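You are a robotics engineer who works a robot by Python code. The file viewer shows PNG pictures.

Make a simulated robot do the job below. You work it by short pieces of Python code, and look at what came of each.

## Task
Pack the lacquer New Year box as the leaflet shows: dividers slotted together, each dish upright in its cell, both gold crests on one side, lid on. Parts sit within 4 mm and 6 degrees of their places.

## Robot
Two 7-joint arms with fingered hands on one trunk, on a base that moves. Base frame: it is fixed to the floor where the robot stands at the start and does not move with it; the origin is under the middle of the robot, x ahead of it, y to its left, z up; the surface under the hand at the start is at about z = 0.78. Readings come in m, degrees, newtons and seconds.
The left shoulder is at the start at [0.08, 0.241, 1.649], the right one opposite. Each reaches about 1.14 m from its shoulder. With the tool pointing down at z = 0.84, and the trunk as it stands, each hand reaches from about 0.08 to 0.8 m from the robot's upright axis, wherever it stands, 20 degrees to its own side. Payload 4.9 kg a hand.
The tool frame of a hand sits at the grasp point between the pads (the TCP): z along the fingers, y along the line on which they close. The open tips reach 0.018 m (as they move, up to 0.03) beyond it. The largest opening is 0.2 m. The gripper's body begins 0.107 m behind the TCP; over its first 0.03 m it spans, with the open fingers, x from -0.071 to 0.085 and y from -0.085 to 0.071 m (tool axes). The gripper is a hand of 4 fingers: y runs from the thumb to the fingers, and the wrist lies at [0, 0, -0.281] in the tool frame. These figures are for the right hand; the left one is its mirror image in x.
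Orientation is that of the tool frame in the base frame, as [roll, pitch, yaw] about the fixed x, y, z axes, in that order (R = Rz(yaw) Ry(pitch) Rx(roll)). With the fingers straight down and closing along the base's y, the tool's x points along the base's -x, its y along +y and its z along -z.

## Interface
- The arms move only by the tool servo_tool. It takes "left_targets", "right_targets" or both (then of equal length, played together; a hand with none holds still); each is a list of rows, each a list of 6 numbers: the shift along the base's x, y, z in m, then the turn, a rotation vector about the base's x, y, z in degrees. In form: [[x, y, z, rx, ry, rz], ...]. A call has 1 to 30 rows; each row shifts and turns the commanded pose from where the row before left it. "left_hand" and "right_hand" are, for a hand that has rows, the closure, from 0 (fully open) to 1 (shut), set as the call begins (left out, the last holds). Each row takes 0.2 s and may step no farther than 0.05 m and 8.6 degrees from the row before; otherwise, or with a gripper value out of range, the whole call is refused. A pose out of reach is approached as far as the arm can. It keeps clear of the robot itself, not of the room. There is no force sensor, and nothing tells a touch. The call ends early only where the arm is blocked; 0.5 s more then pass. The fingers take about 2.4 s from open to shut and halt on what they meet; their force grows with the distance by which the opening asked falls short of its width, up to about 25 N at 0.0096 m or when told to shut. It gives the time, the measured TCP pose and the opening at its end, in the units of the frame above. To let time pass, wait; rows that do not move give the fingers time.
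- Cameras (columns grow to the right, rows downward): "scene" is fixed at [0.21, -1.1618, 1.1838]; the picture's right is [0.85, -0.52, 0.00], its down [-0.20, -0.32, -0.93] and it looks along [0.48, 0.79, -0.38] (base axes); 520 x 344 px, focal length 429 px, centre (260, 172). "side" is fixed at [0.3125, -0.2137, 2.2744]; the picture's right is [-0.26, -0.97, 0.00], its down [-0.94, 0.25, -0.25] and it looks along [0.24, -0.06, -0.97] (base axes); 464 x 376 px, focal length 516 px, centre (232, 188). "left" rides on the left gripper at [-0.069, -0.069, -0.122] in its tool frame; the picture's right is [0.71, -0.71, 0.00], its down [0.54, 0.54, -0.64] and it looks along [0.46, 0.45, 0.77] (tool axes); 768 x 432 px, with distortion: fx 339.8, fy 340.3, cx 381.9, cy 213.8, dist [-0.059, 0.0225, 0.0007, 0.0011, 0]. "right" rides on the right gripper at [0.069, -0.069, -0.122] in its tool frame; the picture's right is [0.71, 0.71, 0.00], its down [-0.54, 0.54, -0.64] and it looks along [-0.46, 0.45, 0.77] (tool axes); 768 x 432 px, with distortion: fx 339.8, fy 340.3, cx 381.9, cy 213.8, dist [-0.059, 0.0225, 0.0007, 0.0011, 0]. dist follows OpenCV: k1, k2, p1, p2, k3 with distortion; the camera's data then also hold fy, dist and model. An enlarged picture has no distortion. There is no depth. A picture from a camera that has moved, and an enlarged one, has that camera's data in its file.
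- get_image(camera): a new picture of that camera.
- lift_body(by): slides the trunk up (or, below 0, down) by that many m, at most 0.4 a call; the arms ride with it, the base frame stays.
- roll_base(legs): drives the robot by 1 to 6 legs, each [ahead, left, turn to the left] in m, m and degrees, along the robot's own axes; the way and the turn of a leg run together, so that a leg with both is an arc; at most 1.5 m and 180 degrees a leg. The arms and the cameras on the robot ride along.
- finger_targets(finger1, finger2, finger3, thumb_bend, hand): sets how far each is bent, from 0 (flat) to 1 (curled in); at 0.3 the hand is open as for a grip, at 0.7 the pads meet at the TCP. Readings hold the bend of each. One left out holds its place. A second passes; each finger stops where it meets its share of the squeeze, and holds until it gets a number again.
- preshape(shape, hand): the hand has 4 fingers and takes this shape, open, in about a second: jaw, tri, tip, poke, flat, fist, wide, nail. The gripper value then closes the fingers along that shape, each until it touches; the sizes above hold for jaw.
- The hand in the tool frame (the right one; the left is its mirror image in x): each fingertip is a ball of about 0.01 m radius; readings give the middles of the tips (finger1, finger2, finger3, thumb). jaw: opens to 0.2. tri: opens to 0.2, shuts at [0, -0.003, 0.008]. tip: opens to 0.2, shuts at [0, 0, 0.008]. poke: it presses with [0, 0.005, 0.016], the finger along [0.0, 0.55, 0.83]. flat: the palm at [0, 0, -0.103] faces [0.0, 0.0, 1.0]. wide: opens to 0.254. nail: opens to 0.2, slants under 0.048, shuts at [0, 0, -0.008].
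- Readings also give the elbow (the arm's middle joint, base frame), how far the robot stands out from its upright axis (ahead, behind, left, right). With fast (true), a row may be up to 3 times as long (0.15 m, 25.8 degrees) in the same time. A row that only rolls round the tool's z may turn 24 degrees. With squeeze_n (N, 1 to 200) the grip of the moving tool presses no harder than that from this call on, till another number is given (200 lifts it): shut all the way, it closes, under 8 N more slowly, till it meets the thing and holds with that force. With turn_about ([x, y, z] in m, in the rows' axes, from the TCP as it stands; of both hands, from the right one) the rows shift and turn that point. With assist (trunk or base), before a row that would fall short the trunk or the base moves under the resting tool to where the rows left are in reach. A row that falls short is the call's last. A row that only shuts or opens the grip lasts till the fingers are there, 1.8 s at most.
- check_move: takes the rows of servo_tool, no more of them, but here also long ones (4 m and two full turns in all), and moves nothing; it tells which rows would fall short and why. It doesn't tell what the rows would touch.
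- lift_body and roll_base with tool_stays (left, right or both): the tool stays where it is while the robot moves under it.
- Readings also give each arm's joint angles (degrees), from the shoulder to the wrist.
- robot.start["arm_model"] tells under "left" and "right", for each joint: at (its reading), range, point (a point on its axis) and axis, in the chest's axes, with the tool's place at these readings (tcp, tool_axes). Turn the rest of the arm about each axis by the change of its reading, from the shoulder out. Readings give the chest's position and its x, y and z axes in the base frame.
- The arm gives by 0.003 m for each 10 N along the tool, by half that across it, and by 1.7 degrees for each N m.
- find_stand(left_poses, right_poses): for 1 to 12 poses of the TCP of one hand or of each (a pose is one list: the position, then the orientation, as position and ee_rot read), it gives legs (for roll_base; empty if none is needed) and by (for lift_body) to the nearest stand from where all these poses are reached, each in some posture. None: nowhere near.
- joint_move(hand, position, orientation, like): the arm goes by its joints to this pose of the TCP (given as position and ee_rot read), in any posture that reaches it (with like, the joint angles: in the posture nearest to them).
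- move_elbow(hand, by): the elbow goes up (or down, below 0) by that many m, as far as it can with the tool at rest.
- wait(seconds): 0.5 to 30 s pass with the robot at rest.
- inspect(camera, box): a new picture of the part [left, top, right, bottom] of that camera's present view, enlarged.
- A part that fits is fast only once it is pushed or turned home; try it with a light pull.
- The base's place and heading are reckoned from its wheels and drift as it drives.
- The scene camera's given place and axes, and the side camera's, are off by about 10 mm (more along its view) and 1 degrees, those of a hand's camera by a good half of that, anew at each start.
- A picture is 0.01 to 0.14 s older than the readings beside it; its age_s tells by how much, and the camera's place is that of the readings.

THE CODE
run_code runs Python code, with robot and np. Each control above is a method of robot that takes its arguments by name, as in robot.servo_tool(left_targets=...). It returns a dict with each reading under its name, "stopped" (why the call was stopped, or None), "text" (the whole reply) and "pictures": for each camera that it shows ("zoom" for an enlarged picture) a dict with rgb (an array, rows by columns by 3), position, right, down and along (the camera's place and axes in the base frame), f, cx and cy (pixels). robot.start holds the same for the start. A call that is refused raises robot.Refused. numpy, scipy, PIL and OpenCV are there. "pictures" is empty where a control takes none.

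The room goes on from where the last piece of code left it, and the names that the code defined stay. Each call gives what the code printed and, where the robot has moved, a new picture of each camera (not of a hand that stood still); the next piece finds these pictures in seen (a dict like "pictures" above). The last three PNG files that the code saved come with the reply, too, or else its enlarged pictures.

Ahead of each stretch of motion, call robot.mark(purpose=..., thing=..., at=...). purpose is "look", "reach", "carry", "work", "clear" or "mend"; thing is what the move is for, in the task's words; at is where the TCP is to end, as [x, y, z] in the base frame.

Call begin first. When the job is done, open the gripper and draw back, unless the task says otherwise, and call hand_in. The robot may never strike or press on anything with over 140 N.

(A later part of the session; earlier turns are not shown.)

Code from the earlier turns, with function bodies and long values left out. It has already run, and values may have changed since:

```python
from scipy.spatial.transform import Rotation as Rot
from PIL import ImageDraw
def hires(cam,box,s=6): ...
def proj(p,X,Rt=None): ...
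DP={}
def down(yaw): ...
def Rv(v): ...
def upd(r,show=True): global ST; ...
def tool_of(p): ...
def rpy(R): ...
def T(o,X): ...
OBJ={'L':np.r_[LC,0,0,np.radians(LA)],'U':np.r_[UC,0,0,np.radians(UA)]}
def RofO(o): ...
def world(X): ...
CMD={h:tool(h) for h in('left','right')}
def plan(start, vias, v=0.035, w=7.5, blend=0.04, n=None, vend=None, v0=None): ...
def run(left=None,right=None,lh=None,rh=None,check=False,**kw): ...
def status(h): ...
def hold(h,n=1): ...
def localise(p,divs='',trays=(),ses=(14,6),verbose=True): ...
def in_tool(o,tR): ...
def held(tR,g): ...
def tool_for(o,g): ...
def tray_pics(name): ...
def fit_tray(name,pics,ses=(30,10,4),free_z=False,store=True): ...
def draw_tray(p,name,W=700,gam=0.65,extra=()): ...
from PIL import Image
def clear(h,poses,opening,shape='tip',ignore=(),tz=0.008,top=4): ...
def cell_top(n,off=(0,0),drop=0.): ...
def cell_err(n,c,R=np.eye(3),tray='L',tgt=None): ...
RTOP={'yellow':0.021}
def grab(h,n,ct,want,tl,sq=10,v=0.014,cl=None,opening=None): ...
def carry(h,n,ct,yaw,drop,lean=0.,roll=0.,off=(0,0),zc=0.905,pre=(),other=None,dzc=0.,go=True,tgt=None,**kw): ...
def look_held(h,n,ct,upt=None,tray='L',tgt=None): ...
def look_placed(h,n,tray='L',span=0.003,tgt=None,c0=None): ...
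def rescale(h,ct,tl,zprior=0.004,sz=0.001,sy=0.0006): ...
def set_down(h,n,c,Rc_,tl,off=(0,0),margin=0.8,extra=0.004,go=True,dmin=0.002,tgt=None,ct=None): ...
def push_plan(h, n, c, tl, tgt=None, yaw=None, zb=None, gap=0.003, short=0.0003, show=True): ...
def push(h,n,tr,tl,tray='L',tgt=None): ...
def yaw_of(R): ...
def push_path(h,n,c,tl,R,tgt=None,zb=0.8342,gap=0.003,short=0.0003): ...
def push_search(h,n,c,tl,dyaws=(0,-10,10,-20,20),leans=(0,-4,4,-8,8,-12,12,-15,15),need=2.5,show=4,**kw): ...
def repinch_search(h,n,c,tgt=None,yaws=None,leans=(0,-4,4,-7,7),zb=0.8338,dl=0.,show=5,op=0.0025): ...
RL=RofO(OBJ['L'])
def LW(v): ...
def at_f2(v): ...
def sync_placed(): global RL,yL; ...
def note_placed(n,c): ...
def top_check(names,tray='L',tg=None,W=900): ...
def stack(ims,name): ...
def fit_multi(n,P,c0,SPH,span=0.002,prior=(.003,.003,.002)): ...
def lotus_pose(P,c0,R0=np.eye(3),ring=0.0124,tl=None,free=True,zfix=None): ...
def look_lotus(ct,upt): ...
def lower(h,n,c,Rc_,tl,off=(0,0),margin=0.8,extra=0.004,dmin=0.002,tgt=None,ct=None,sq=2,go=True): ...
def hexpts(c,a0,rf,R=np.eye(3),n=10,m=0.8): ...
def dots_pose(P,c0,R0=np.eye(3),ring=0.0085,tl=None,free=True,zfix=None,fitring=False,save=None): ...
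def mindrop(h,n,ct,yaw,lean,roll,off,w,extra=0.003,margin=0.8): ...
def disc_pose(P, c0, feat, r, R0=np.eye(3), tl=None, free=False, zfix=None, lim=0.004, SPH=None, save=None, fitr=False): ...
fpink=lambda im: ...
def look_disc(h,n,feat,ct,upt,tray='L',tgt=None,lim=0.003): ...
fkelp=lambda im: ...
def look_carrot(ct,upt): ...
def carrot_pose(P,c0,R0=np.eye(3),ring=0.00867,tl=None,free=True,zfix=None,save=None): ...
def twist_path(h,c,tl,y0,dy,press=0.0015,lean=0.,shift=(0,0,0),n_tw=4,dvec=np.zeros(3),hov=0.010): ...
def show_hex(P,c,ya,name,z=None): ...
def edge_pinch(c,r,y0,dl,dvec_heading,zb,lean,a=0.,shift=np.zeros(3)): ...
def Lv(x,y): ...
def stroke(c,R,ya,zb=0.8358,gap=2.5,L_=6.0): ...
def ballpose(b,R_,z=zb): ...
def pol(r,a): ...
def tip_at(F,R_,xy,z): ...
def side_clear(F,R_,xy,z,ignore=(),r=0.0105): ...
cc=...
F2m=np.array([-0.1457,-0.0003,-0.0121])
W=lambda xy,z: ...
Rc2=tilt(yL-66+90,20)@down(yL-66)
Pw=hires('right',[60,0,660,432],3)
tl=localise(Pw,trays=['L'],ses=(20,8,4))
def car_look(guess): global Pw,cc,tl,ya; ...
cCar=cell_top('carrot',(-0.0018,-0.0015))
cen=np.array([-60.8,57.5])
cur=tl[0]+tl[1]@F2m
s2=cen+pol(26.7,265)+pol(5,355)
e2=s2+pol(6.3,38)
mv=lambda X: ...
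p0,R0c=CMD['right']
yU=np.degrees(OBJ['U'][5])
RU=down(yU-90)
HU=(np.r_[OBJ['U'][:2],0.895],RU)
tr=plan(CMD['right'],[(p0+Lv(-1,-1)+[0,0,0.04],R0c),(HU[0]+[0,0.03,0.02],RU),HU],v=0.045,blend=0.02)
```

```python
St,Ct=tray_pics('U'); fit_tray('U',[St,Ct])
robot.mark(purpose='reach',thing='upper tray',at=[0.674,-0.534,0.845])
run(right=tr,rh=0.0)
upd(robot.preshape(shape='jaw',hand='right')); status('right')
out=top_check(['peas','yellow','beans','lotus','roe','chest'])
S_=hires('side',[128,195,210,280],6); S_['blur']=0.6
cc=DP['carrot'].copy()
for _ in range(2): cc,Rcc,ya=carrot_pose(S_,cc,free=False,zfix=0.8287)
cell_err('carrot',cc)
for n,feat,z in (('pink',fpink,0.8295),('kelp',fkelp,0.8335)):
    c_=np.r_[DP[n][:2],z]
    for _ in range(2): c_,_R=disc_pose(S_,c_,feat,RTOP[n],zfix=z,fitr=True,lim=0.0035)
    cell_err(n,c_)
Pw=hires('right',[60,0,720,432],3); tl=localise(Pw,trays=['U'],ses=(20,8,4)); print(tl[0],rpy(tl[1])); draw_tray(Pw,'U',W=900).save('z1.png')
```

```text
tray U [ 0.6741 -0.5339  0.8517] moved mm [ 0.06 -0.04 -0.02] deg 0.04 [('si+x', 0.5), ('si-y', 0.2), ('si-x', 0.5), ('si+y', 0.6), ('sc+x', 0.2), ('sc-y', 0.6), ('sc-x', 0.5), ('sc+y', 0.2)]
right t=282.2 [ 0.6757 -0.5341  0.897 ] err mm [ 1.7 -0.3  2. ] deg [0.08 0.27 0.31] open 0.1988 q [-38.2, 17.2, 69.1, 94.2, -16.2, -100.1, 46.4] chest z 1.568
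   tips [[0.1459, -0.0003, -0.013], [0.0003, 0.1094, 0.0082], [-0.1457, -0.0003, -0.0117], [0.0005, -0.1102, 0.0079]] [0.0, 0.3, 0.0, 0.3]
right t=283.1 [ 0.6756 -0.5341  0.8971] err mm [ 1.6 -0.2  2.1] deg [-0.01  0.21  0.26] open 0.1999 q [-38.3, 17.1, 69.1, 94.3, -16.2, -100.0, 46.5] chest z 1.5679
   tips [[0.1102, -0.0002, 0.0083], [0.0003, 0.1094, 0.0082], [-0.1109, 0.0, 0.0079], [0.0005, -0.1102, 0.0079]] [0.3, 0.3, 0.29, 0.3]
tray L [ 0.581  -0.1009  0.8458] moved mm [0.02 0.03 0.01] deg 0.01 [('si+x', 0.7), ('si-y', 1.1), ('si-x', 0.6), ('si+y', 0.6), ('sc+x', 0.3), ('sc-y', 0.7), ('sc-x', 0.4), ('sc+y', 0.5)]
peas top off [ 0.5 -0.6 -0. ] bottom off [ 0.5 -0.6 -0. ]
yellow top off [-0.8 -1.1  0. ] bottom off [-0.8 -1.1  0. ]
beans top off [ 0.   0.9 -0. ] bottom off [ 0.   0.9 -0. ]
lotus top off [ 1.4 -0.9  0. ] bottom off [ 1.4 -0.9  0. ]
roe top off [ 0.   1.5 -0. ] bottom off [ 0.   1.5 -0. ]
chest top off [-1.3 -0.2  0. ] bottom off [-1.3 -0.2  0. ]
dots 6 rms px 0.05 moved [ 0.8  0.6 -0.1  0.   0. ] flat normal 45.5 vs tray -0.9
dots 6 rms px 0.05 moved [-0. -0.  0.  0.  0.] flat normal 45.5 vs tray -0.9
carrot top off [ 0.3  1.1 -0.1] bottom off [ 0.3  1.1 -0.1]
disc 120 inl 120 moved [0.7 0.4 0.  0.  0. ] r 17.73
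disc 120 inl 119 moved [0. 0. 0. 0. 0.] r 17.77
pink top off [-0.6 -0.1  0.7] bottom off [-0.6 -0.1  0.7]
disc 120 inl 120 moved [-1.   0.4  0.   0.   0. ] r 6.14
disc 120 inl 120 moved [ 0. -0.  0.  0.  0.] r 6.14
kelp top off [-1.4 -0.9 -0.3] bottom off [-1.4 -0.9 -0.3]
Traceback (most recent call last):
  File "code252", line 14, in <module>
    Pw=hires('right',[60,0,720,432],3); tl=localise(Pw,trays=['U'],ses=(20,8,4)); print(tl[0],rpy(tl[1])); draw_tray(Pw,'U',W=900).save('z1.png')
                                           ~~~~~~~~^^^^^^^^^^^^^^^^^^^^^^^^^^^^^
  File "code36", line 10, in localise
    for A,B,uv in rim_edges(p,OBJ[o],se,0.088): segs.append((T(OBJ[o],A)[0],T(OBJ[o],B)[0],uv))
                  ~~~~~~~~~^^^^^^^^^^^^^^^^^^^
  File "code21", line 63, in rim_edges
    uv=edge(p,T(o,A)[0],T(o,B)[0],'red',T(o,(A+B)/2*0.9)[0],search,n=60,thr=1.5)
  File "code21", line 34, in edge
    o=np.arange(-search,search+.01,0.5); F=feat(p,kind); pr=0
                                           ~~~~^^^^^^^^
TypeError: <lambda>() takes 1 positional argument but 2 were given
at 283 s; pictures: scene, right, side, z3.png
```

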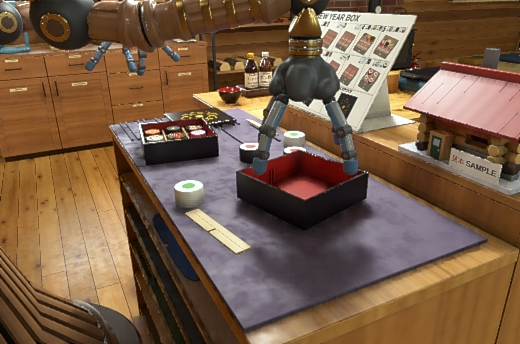

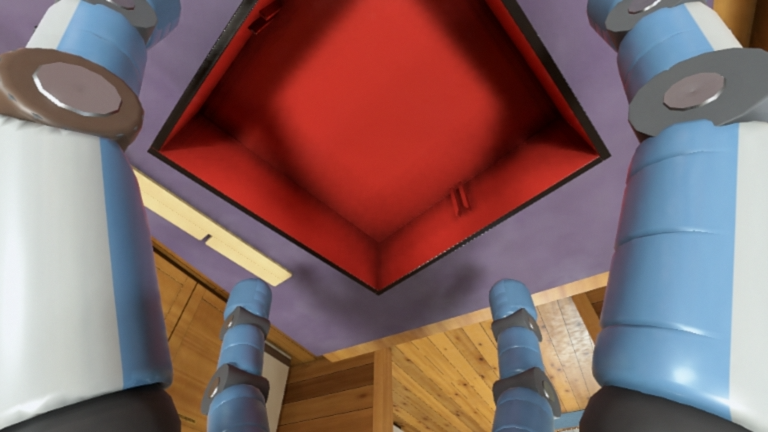

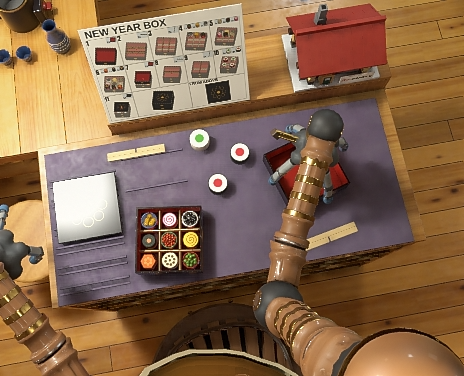

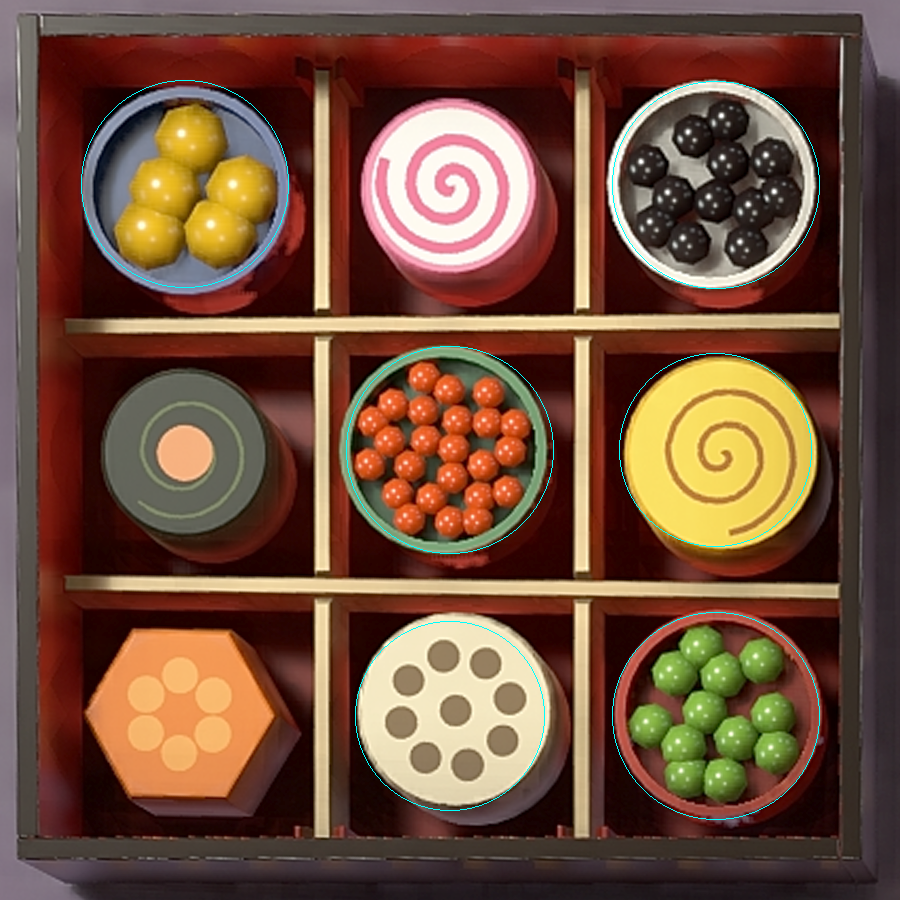

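```python
import linecache,ast,types
src=''.join(linecache.getlines('code21')); 
for node in ast.parse(src).body:
    if isinstance(node,ast.FunctionDef) and node.name=='feat':
        code=ast.get_source_segment(src,node); print(code); exec(code,globals())
import dis
used={}
def names(co):
    for ins in dis.get_instructions(co):
        if ins.opname in('LOAD_GLOBAL','LOAD_NAME'): yield ins.argval
    for k in co.co_consts:
        if isinstance(k,types.CodeType): yield from names(k)
for k,f_ in list(globals().items()):
    if isinstance(f_,types.FunctionType) and f_.__globals__ is globals():
        for n_ in set(names(f_.__code__)):
            if n_ in globals() and not callable(globals()[n_]) and not isinstance(globals()[n_],types.ModuleType): used.setdefault(n_,[]).append(k)
for k,v in used.items():
    val=globals()[k]; print(k,type(val).__name__,(val if np.isscalar(val) else ''),v[:4])
```

```text
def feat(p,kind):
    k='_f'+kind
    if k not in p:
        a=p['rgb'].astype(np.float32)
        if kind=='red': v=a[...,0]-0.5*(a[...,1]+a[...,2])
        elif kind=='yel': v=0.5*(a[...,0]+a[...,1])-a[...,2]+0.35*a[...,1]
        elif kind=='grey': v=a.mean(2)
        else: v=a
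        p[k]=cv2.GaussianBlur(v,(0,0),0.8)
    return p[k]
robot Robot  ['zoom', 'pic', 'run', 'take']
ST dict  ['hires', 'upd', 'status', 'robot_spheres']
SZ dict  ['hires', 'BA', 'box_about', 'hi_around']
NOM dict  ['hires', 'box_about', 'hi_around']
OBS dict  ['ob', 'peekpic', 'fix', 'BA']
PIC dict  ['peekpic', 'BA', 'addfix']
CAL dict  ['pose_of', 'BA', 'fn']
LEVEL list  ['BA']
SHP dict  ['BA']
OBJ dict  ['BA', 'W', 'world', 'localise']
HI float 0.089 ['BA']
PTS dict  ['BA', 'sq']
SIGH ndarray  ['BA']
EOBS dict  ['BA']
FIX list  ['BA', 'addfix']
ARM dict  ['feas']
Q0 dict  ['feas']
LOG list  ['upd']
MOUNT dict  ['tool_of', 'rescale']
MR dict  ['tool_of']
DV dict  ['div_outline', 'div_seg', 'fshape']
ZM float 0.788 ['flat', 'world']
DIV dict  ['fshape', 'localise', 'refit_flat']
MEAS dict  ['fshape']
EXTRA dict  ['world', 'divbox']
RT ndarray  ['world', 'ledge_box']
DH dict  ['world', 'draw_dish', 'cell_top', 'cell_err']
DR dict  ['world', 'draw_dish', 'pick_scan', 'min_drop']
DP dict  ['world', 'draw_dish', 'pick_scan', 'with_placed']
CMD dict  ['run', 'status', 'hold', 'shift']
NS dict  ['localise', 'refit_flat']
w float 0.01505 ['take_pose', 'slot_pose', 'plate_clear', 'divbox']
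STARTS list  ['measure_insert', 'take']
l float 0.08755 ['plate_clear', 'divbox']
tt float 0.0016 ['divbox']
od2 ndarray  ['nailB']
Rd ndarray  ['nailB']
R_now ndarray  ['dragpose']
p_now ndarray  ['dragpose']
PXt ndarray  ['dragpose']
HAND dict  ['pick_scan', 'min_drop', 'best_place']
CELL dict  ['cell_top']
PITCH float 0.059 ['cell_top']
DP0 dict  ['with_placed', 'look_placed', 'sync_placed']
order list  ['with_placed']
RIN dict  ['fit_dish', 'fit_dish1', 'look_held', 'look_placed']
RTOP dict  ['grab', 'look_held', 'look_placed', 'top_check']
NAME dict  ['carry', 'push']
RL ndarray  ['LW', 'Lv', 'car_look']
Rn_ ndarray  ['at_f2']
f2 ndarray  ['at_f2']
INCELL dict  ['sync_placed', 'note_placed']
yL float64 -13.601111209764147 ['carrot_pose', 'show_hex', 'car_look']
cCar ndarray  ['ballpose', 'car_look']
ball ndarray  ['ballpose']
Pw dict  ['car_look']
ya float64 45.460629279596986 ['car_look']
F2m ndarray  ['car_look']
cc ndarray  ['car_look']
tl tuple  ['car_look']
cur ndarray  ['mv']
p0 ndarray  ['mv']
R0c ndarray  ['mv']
at 283 s; pictures: none, as the robot has not moved
```

```python
Pw=hires('right',[60,0,720,432],3); tl=localise(Pw,trays=['U'],ses=(20,8,4)); print(tl[0],rpy(tl[1]),yaw_of(tl[1]),OBJ['U']); draw_tray(Pw,'U',W=900).save('z1.png')
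def corr(h,tl,pT,RT_):
    # command that brings the true tool from tl to (pT,RT_)
    return CMD[h][0]+pT-tl[0],RT_@tl[1].T@CMD[h][1]
yU=np.degrees(OBJ['U'][5]); GU=(OBJ['U'][:3]+[0,0,-0.008],down(yU-90)); g=corr('right',tl,*GU)
print((g[0]-CMD['right'][0])*1000,clear('right',[(GU[0]+[0,0,z],GU[1]) for z in (0,0.01,0.02)],0.2,'jaw'),clear('right',[GU],0.186,'jaw'))
```

```text
dl [-0.5 -0.7 -0.5] [ 0.01 -0.16 -0.08] n 4 res 0.15 0.2
[ 0.6754 -0.5347  0.8965] [179.9997   0.0505  10.6557] -79.34427688706282 [ 0.6741 -0.5339  0.8517  0.      0.      0.1834]
[ -1.2944   0.803  -52.7583] [('U', 2.9, 'f3', 0), ('mat', 36.9, 'f0', 0), ('div_f', 76.6, 'f2', 0), ('R2', 105.1, 'f3', 0)] [('U', -3.1, 'f1', 0), ('mat', 36.9, 'f0', 0), ('div_f', 82.7, 'f2', 0), ('R2', 107.0, 'f3', 0)]
at 283 s; pictures: z1.png
```

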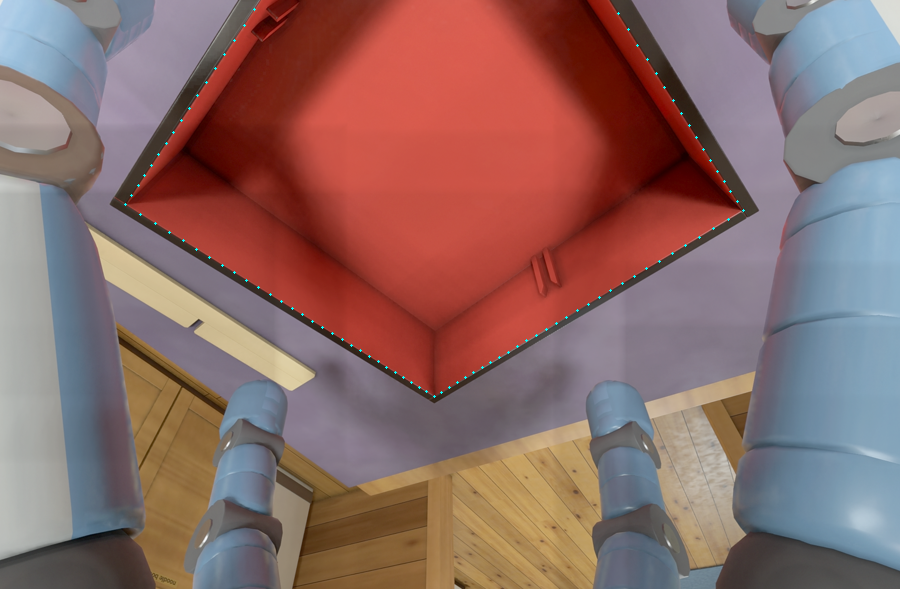

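```python
run(right=plan(CMD['right'],[g],v=0.016,vend=0.002))
Pw=hires('right',[20,0,750,432],3); tl=localise(Pw,trays=['U'],ses=(20,8,4)); print((tl[0]-GU[0])*1000,yaw_of(tl[1])-(yU-90))
if np.abs(tl[0]-GU[0]).max()<0.002:
    run(right=hold('right'),rh=0.16,squeeze_n=14)
    Pw=hires('right',[20,0,750,432],3); draw_tray(Pw,'U',W=900).save('z1.png')
```

```text
right t=284.5 [ 0.6746 -0.5327  0.8443] err mm [1.9 0.3 2.1] deg [-0.06  0.1   0.25] open 0.1999 q [-38.6, 16.4, 70.6, 87.6, -15.5, -93.0, 47.2] chest z 1.5679
   tips [[0.1102, -0.0002, 0.0083], [0.0003, 0.1094, 0.0082], [-0.1102, -0.0006, 0.0084], [0.0002, -0.109, 0.0082]] [0.3, 0.3, 0.3, 0.3]
dl [-1.  -1.9 -0.7] [0.06 0.   0.07] n 4 res 0.1 0.3
[-0.3403 -0.6754 -0.2328] 0.13178561631556818
right t=285.5 [ 0.6726 -0.5344  0.8456] err mm [-0.1 -1.4  3.4] deg [-0.13  0.29 -0.11] open 0.1849 q [-38.5, 16.5, 70.7, 87.6, -15.6, -93.1, 47.6] chest z 1.568
   tips [[0.1014, 0.0002, 0.0088], [0.0005, 0.0996, 0.0091], [-0.0989, -0.0003, 0.0088], [-0.0009, -0.1009, 0.0094]] [0.34, 0.34, 0.34, 0.33]
at 286 s; pictures: scene, right, side, z1.png
```

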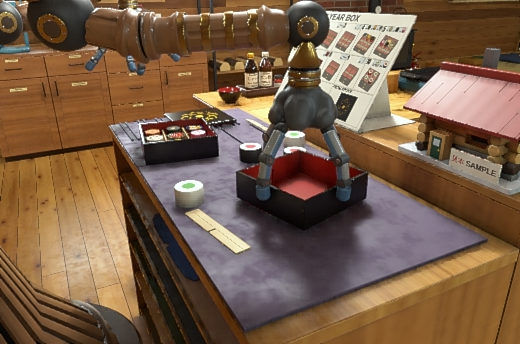

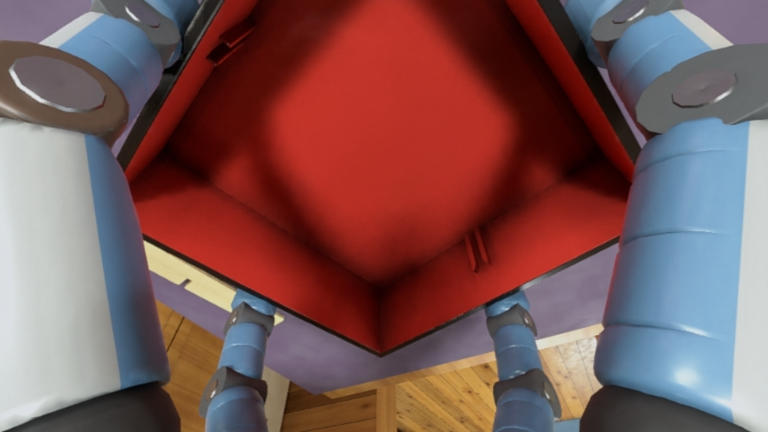

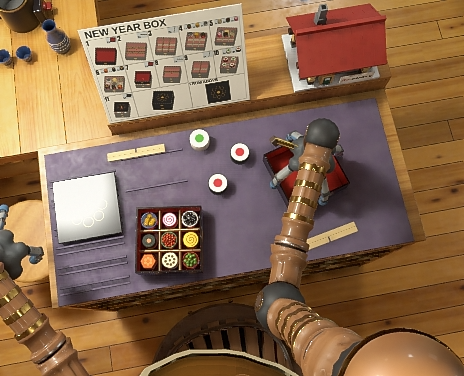

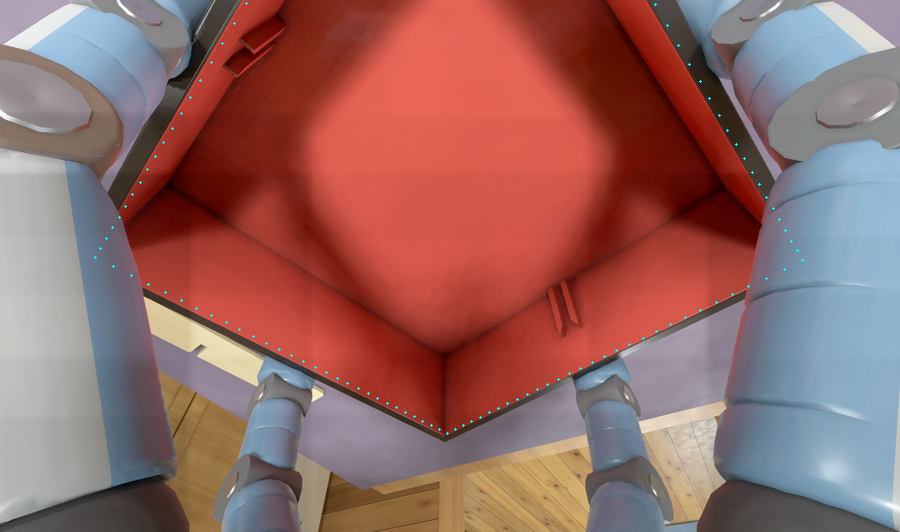

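```python
tl=localise(Pw,trays=['U'],ses=(20,8,4)); gU=in_tool(OBJ['U'],tl); print(gU[0]*1000,rpy(gU[1]))
def Utarget(gap): return np.r_[OBJ['L'][:2],OBJ['L'][2]+0.058+gap,0,0,OBJ['L'][5]+np.pi/2]
TU=tool_for(Utarget(0.012),gU); print(TU[0],yaw_of(TU[1]))
g=corr('right',tl,*TU); g=(g[0]+[0,0,0.0005],g[1]); p0,R0c=CMD['right']
tr=plan(CMD['right'],[(p0+[0,0,0.082],R0c),(g[0]+[0,0,0.016],g[1]),g],v=0.04,w=6,blend=0.014,vend=0.002)
# clearance of the carried tray's underside
pts=np.array([[x,y,-0.0637] for x in np.linspace(-.093,.093,9) for y in np.linspace(-.093,.093,9)]); dz=tl[0]-p0; mins=[]
for p,R_ in tr:
    X=T(held((p+dz,R_),gU),pts); dd=world(X); mins.append(min((round(float(v.min())*1000,1),k) for k,v in dd.items() if k!='U'))
print(len(tr),mins)
r=run(right=tr,check=True)
```

```text
dl [ 1.2 -0.9 -1.2] [ 0.12 -0.12 -0.04] n 4 res 0.12 0.4
[ 0.2917 -1.094  -7.5937] [179.9802   0.1225  -0.3318]
[ 0.582  -0.1014  0.9082] -13.93288571931964
17 [(10.4, 'mat'), (34.4, 'mat'), (55.7, 'R2'), (54.2, 'R2'), (53.7, 'G1'), (45.9, 'R1'), (45.8, 'R1'), (24.2, 'L'), (23.9, 'L'), (23.6, 'L'), (23.2, 'L'), (23.0, 'L'), (22.8, 'L'), (22.7, 'L'), (22.6, 'L'), (12.5, 'L'), (6.5, 'L')]
every row is in reach
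right fingertips at the last pose, as now bent (base frame): [[0.606, -0.002, 0.9], [0.679, -0.124, 0.9], [0.558, -0.197, 0.9], [0.484, -0.076, 0.9]]
at 286 s; pictures: scene, side
```

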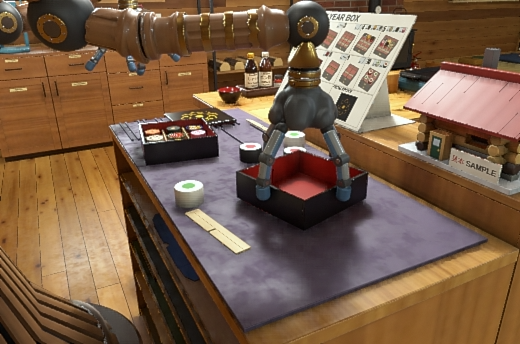

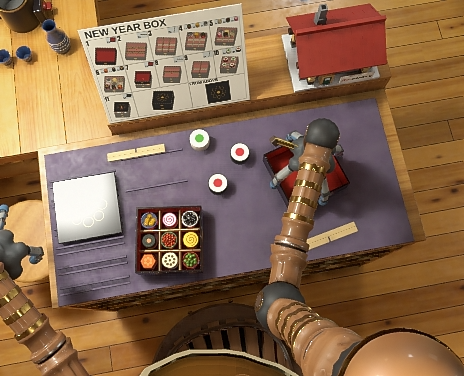

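```python
robot.mark(purpose='carry',thing='upper tray',at=(TU[0]-[0,0,0.012]).tolist())
run(right=tr)
U0=OBJ['U'].copy(); OBJ['U']=Utarget(0.012)
Pw=hires('right',[20,0,750,432],3); tlr=tool_of(Pw); OBJ['U']=held(tlr,gU)
tl=localise(Pw,trays=['U'],ses=(20,8,4)); gU2=in_tool(OBJ['U'],tl); print(gU2[0]*1000,rpy(gU2[1]))
Cs=hires('scene',[130,85,230,175],6); Image.fromarray((255*(Cs['rgb']/255.)**0.6).astype(np.uint8)).resize((1000,900)).save('z1.png')
Lf=hires('left',[90,130,290,360],5); Image.fromarray((255*(Lf['rgb']/255.)**0.6).astype(np.uint8)).save('z2.png')
Sd=hires('side',[120,185,220,285],6); Image.fromarray((255*(Sd['rgb']/255.)**0.7).astype(np.uint8)).resize((900,900)).save('z3.png')
```

```text
right t=289.2 [ 0.5814 -0.0988  0.9097] err mm [0.7 0.7 2.8] deg [-0.23  0.1  -0.3 ] open 0.1847 q [-80.5, 6.9, 49.6, 100.0, -5.6, -104.5, 43.7] chest z 1.5681
   tips [[0.1007, -0.001, 0.0087], [0.0012, 0.0989, 0.0088], [-0.0991, 0.0009, 0.0083], [-0.0009, -0.1009, 0.0094]] [0.34, 0.34, 0.34, 0.33]
dl [ 0.1 -0.4  0.6] [ 0.08 -0.1  -0.15] n 4 res 0.07 0.2
[ 0.6443 -1.2658 -7.0601] [-179.9399    0.0236   -0.4774]
at 289 s; pictures: scene, right, side, z1.png, z2.png, z3.png
```

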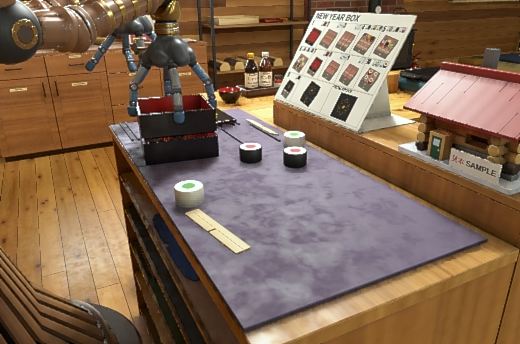

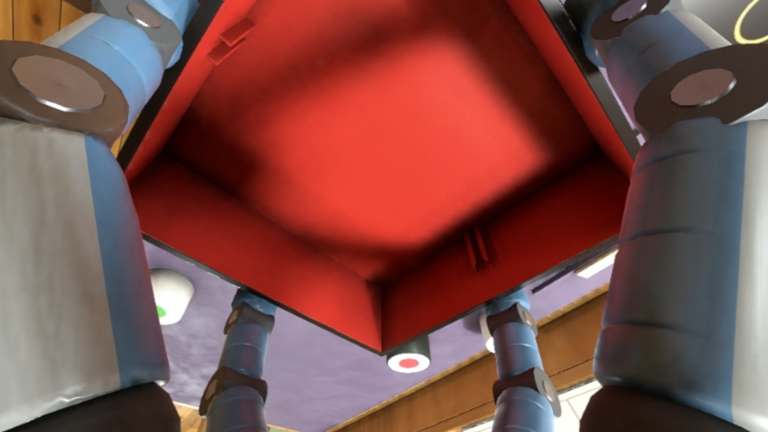

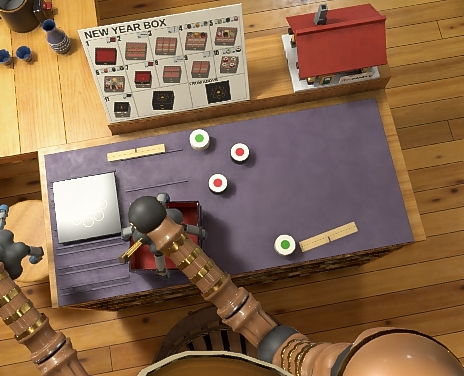

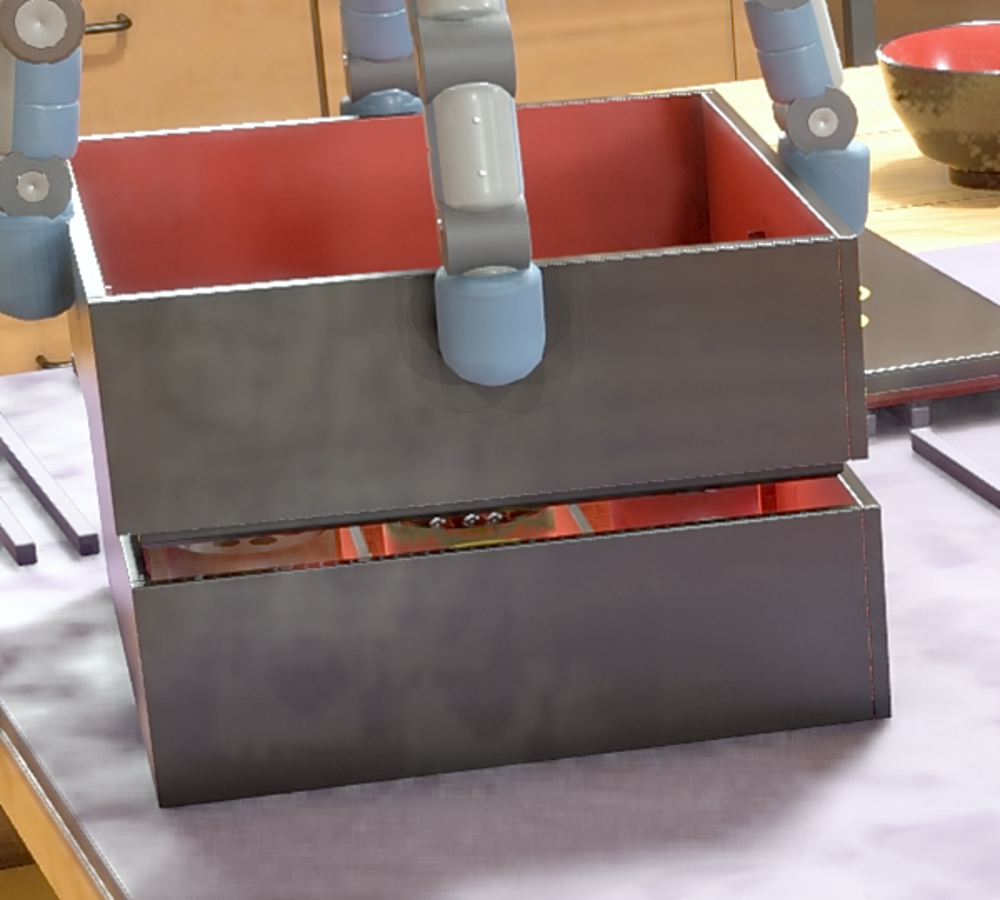

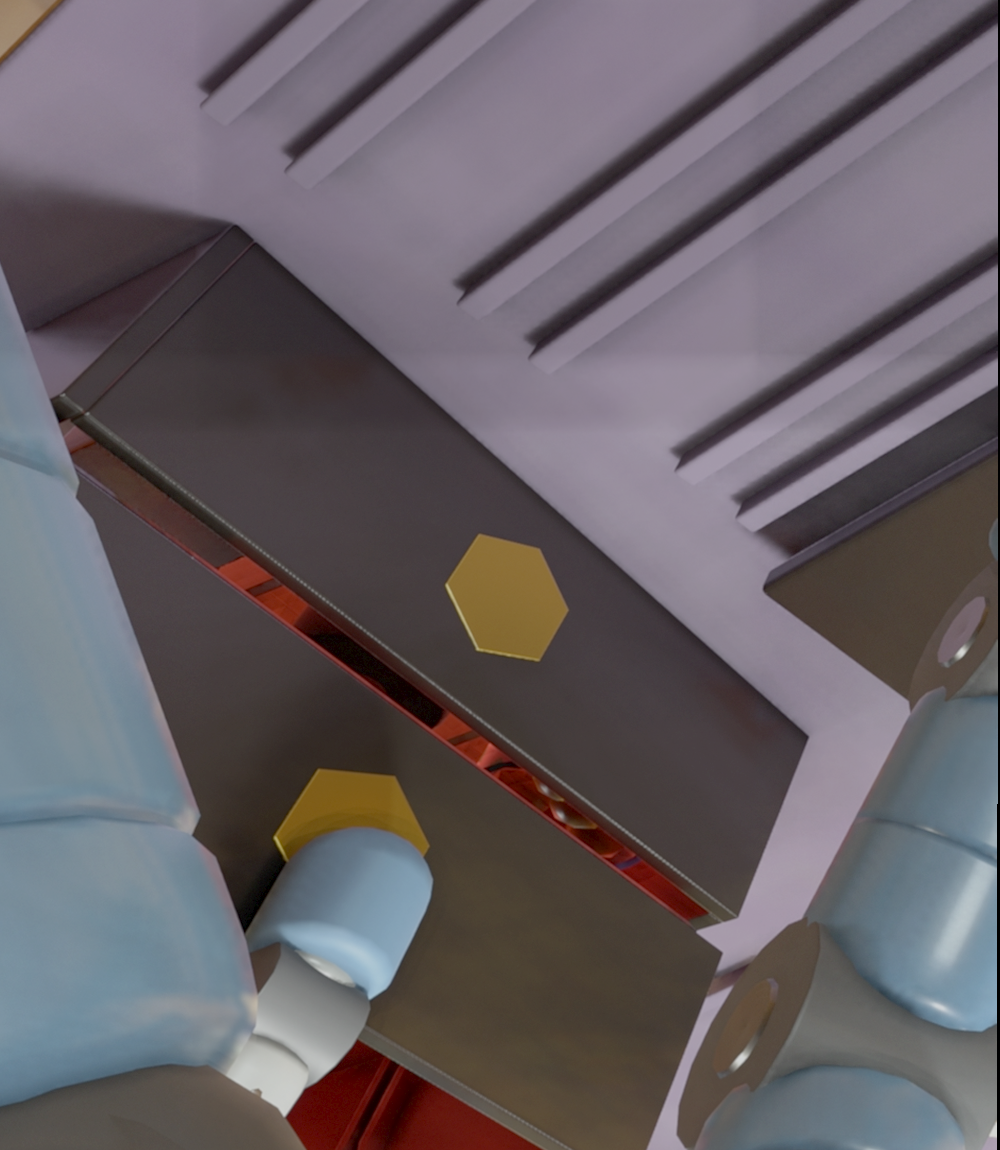

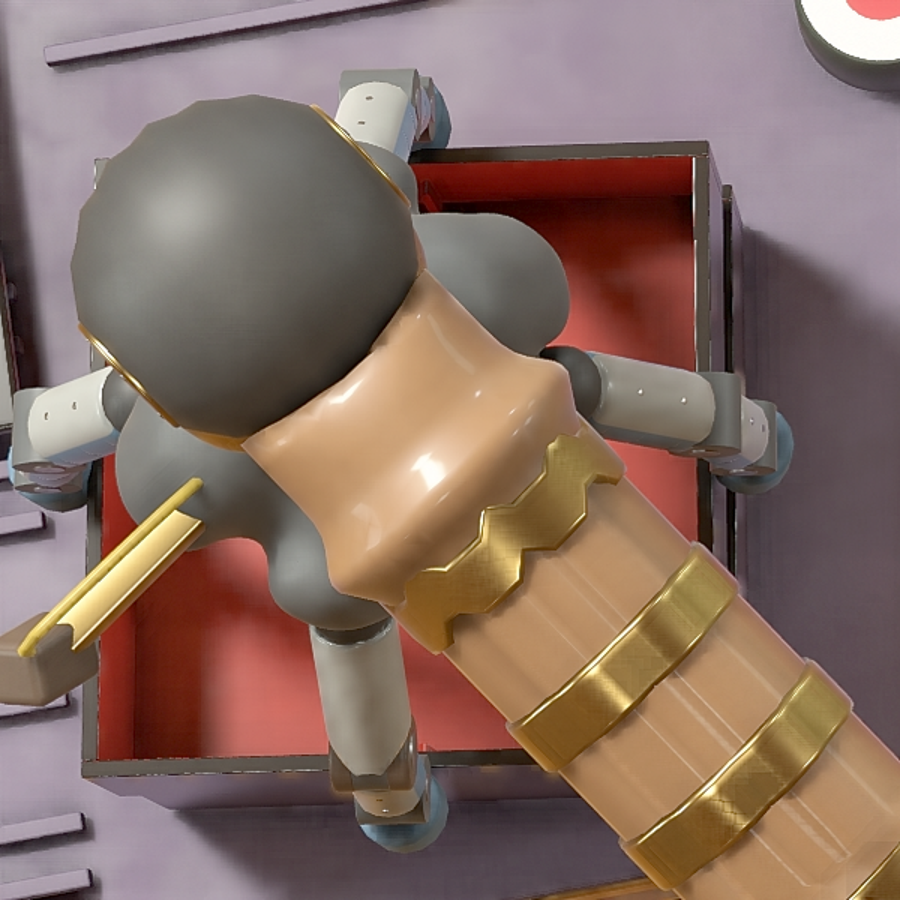

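```python
Uh=OBJ['U'].copy(); print('by arm',((Uh[:3]-OBJ['L'][:3])@RL*1000).round(1),np.degrees(Rot.from_matrix(RofO(Uh)@RofO(Utarget(0)).T).as_rotvec()).round(2))
OBJ['U']=np.r_[Uh[:3],0,0,np.arctan2(RofO(Uh)[1,0],RofO(Uh)[0,0])]
St,Ct=tray_pics('U'); fit_tray('U',[St,Ct],ses=(10,4,3),free_z=True)
print('fixed cams',((OBJ['U'][:3]-OBJ['L'][:3])@RL*1000).round(1),np.degrees(OBJ['U'][5]-OBJ['L'][5]).round(2))
def draw_boxes(p,W_=1000,gam=0.6,objs=(('L',0.058,0.093),('U',0.058,0.093))):
    s=W_/p['rgb'].shape[1]; im=Image.fromarray((255*(p['rgb']/255.)**gam).astype(np.uint8)).resize((W_,int(p['rgb'].shape[0]*s)),Image.BICUBIC); d=ImageDraw.Draw(im)
    for nme,H,h in objs:
        c=np.array([[h,h,0],[h,-h,0],[-h,-h,0],[-h,h,0],[h,h,0]]); segs=[(c[i],c[i+1]) for i in range(4)]+[(c[i]-[0,0,H],c[i+1]-[0,0,H]) for i in range(4)]+[(c[i],c[i]-[0,0,H]) for i in range(4)]
        for a,b in segs:
            for u,v in proj(p,T(OBJ[nme],np.linspace(a,b,int(np.linalg.norm(a-b)/0.007)+2)))*s: d.point([(u,v),(u+1,v),(u,v+1),(u+1,v+1)],fill=(0,255,255) if nme=='L' else (0,255,0))
    return im
draw_boxes(Cs).save('z1.png'); draw_boxes(Lf).save('z2.png')
```

```text
by arm [-1.1  2.4 71.5] [-0.07  0.04 -0.15]
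tray U [ 0.5802 -0.0976  0.9153] moved mm [-0.23  0.61 -1.96] deg 0.19 [('si+x', 0.3), ('si-y', 0.6), ('si-x', 0.5), ('si+y', 0.3), ('sc+x', 1.7), ('sc-y', 1.2), ('sc-x', 1.6), ('sc+y', 0.2)]
fixed cams [-1.5  3.  69.5] 90.04
at 289 s; pictures: z1.png, z2.png
```

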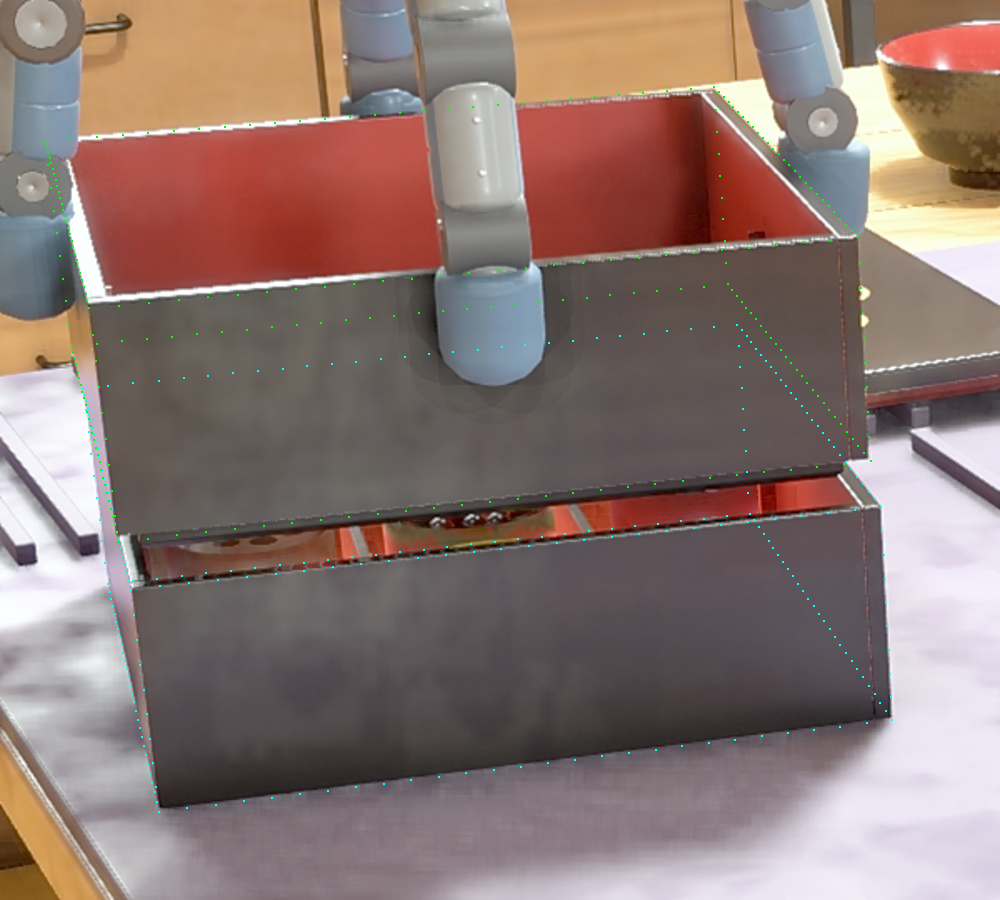

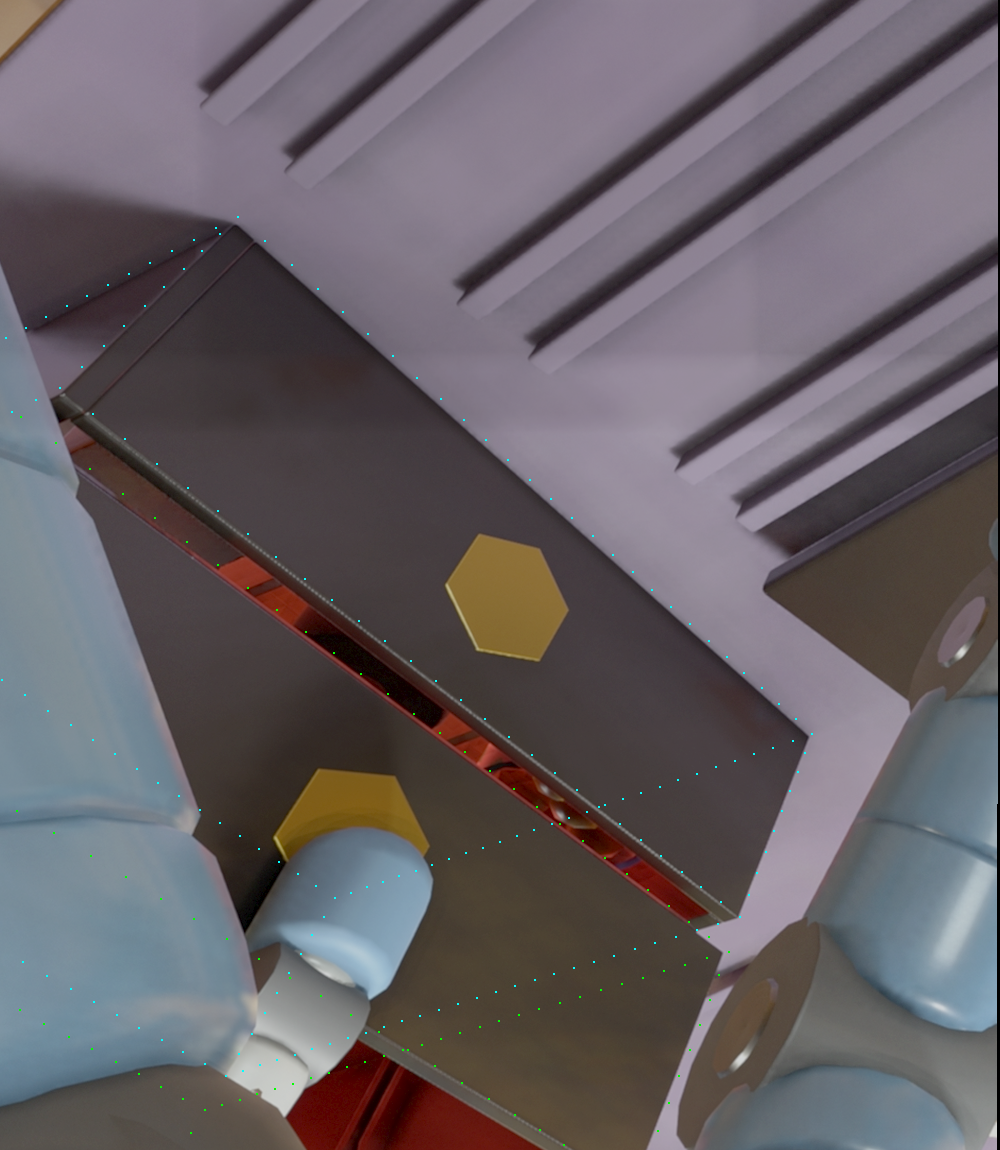

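```python
def u_measure():
    St,Ct=tray_pics('U'); fit_tray('U',[St,Ct],ses=(10,4,3),free_z=True)
    e=((OBJ['U'][:3]-OBJ['L'][:3])@RL-[0,0,0.058]); ey=np.degrees(OBJ['U'][5]-OBJ['L'][5])-90; print('U off',(e*1000).round(2),round(ey,2)); return e,ey
e,ey=u_measure(); p0,R0c=CMD['right']; d=RL@np.r_[-e[:2],0.0075-e[2]]
run(right=plan(CMD['right'],[(p0+d,Rv([0,0,-ey])@R0c)],v=0.003,n=2,vend=0.001)); OBJ['U'][:3]+=d
e,ey=u_measure()
Cs=hires('scene',[130,85,230,175],6); draw_boxes(Cs).save('z1.png')
Lf=hires('left',[190,270,260,340],6); draw_boxes(Lf,800).save('z2.png')
```

```text
tray U [ 0.5802 -0.0976  0.9153] moved mm [-0.01 -0.02  0.02] deg 0.03 [('si+x', 0.3), ('si-y', 0.5), ('si-x', 0.4), ('si+y', 0.2), ('sc+x', 1.7), ('sc-y', 1.2), ('sc-x', 1.8), ('sc+y', 0.3)]
U off [-1.51  2.96 11.51] 0.07
right t=289.8 [ 0.5836 -0.1019  0.9053] err mm [2.1 0.8 2.5] deg [-0.2   0.13 -0.26] open 0.1847 q [-80.3, 6.7, 49.7, 99.7, -5.3, -104.0, 43.5] chest z 1.5681
   tips [[0.1007, -0.001, 0.0087], [0.0012, 0.0989, 0.0088], [-0.0991, 0.0009, 0.0083], [-0.0009, -0.1009, 0.0094]] [0.34, 0.34, 0.34, 0.33]
tray U [ 0.5817 -0.1006  0.9115] moved mm [0.67 0.25 0.18] deg -0.13 [('si+x', 0.4), ('si-y', 0.3), ('si-x', 0.9), ('si+y', 0.5), ('sc+x', 1.3), ('sc-y', 1.0), ('sc-x', 2.2), ('sc+y', 0.4)]
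U off [0.6  0.4  7.68] -0.06
at 290 s; pictures: scene, right, side, z1.png, z2.png
```

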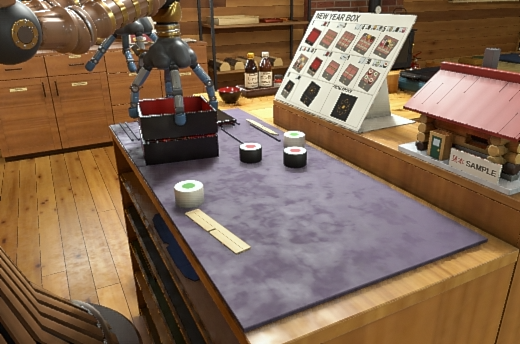

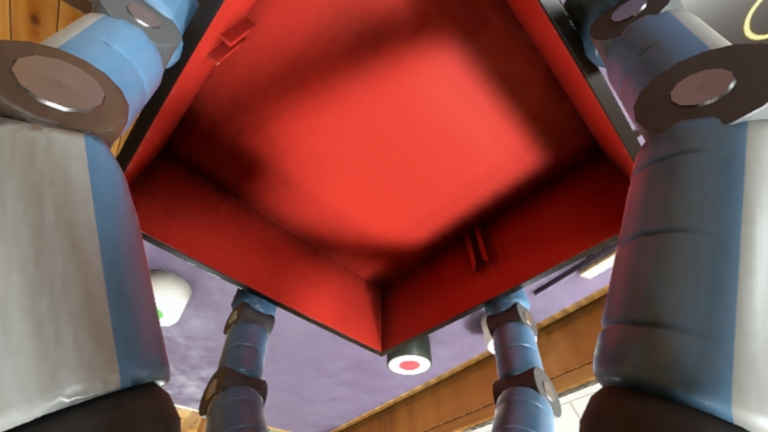

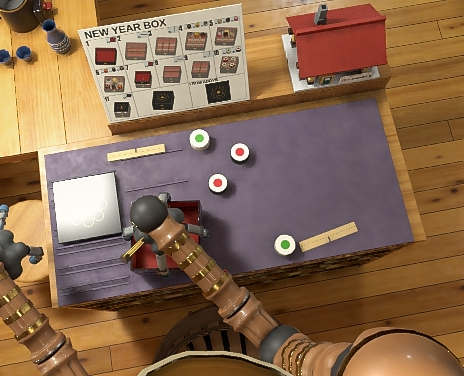

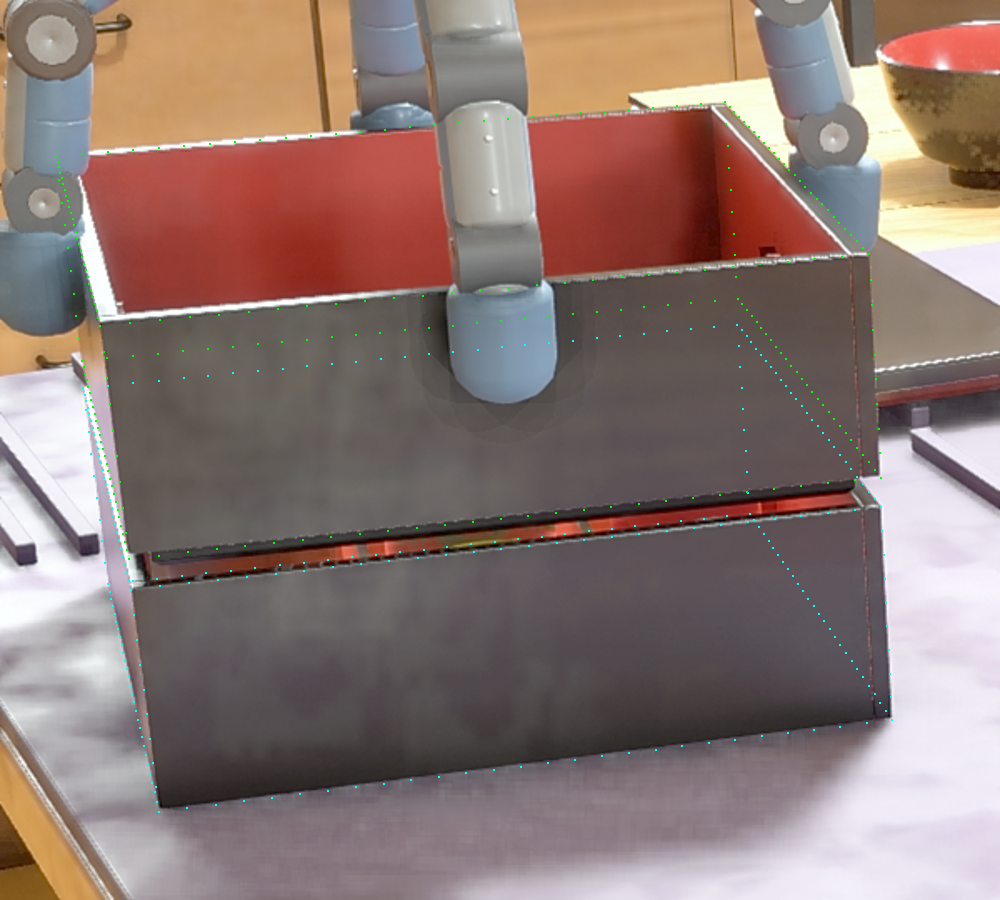

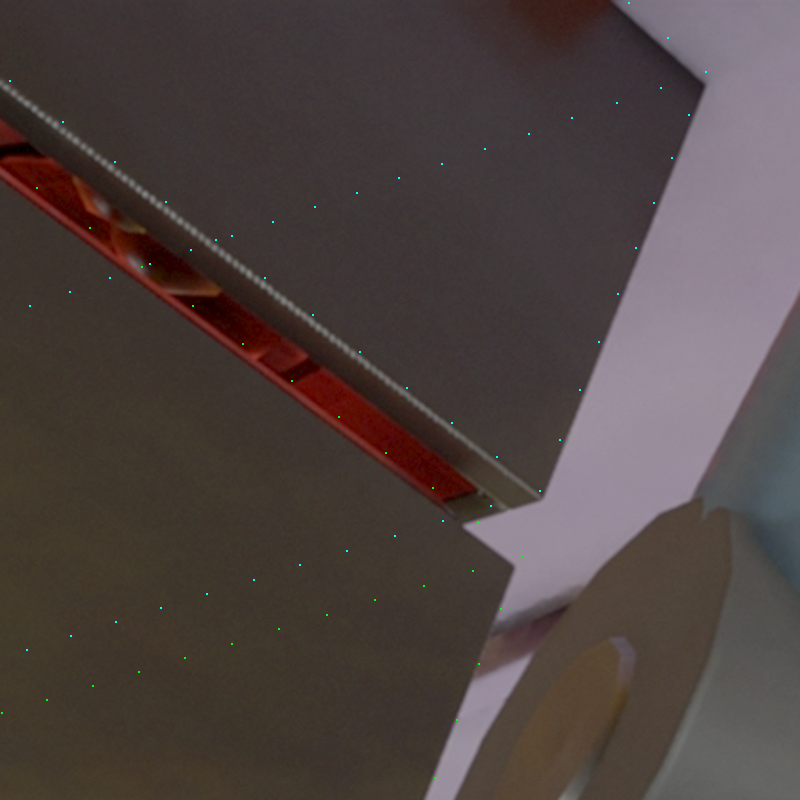

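```python
p0,R0c=CMD['right']; d=RL@np.array([-0.0002,-0.0002,-0.0084])
run(right=plan(CMD['right'],[(p0+d,R0c)],v=0.003,n=3,vend=0.001)); OBJ['U'][:3]+=d+[0,0,0.0007]
e,ey=u_measure()
Cs=hires('scene',[130,85,230,175],6); draw_boxes(Cs).save('z1.png')
Lf=hires('left',[90,160,270,340],5); draw_boxes(Lf,900).save('z2.png')
```

```text
right t=290.7 [ 0.5823 -0.1028  0.8978] err mm [1.  0.1 3.4] deg [-0.19 -0.11 -0.09] open 0.1846 q [-80.3, 6.2, 49.5, 99.0, -5.0, -102.8, 43.9] chest z 1.5682
   tips [[0.1007, -0.001, 0.0087], [0.0012, 0.0989, 0.0088], [-0.0989, -0.0013, 0.0089], [-0.0003, -0.103, 0.009]] [0.34, 0.34, 0.34, 0.33]
tray U [ 0.5806 -0.101   0.9042] moved mm [-0.86 -0.28  0.35] deg 0.07 [('si+x', 0.4), ('si-y', 0.4), ('si-x', 0.7), ('si+y', 0.2), ('sc+x', 1.2), ('sc-y', 0.9), ('sc-x', 2.2), ('sc+y', 0.3)]
U off [-0.37 -0.27  0.33] 0.01
at 291 s; pictures: scene, right, side, z1.png, z2.png
```

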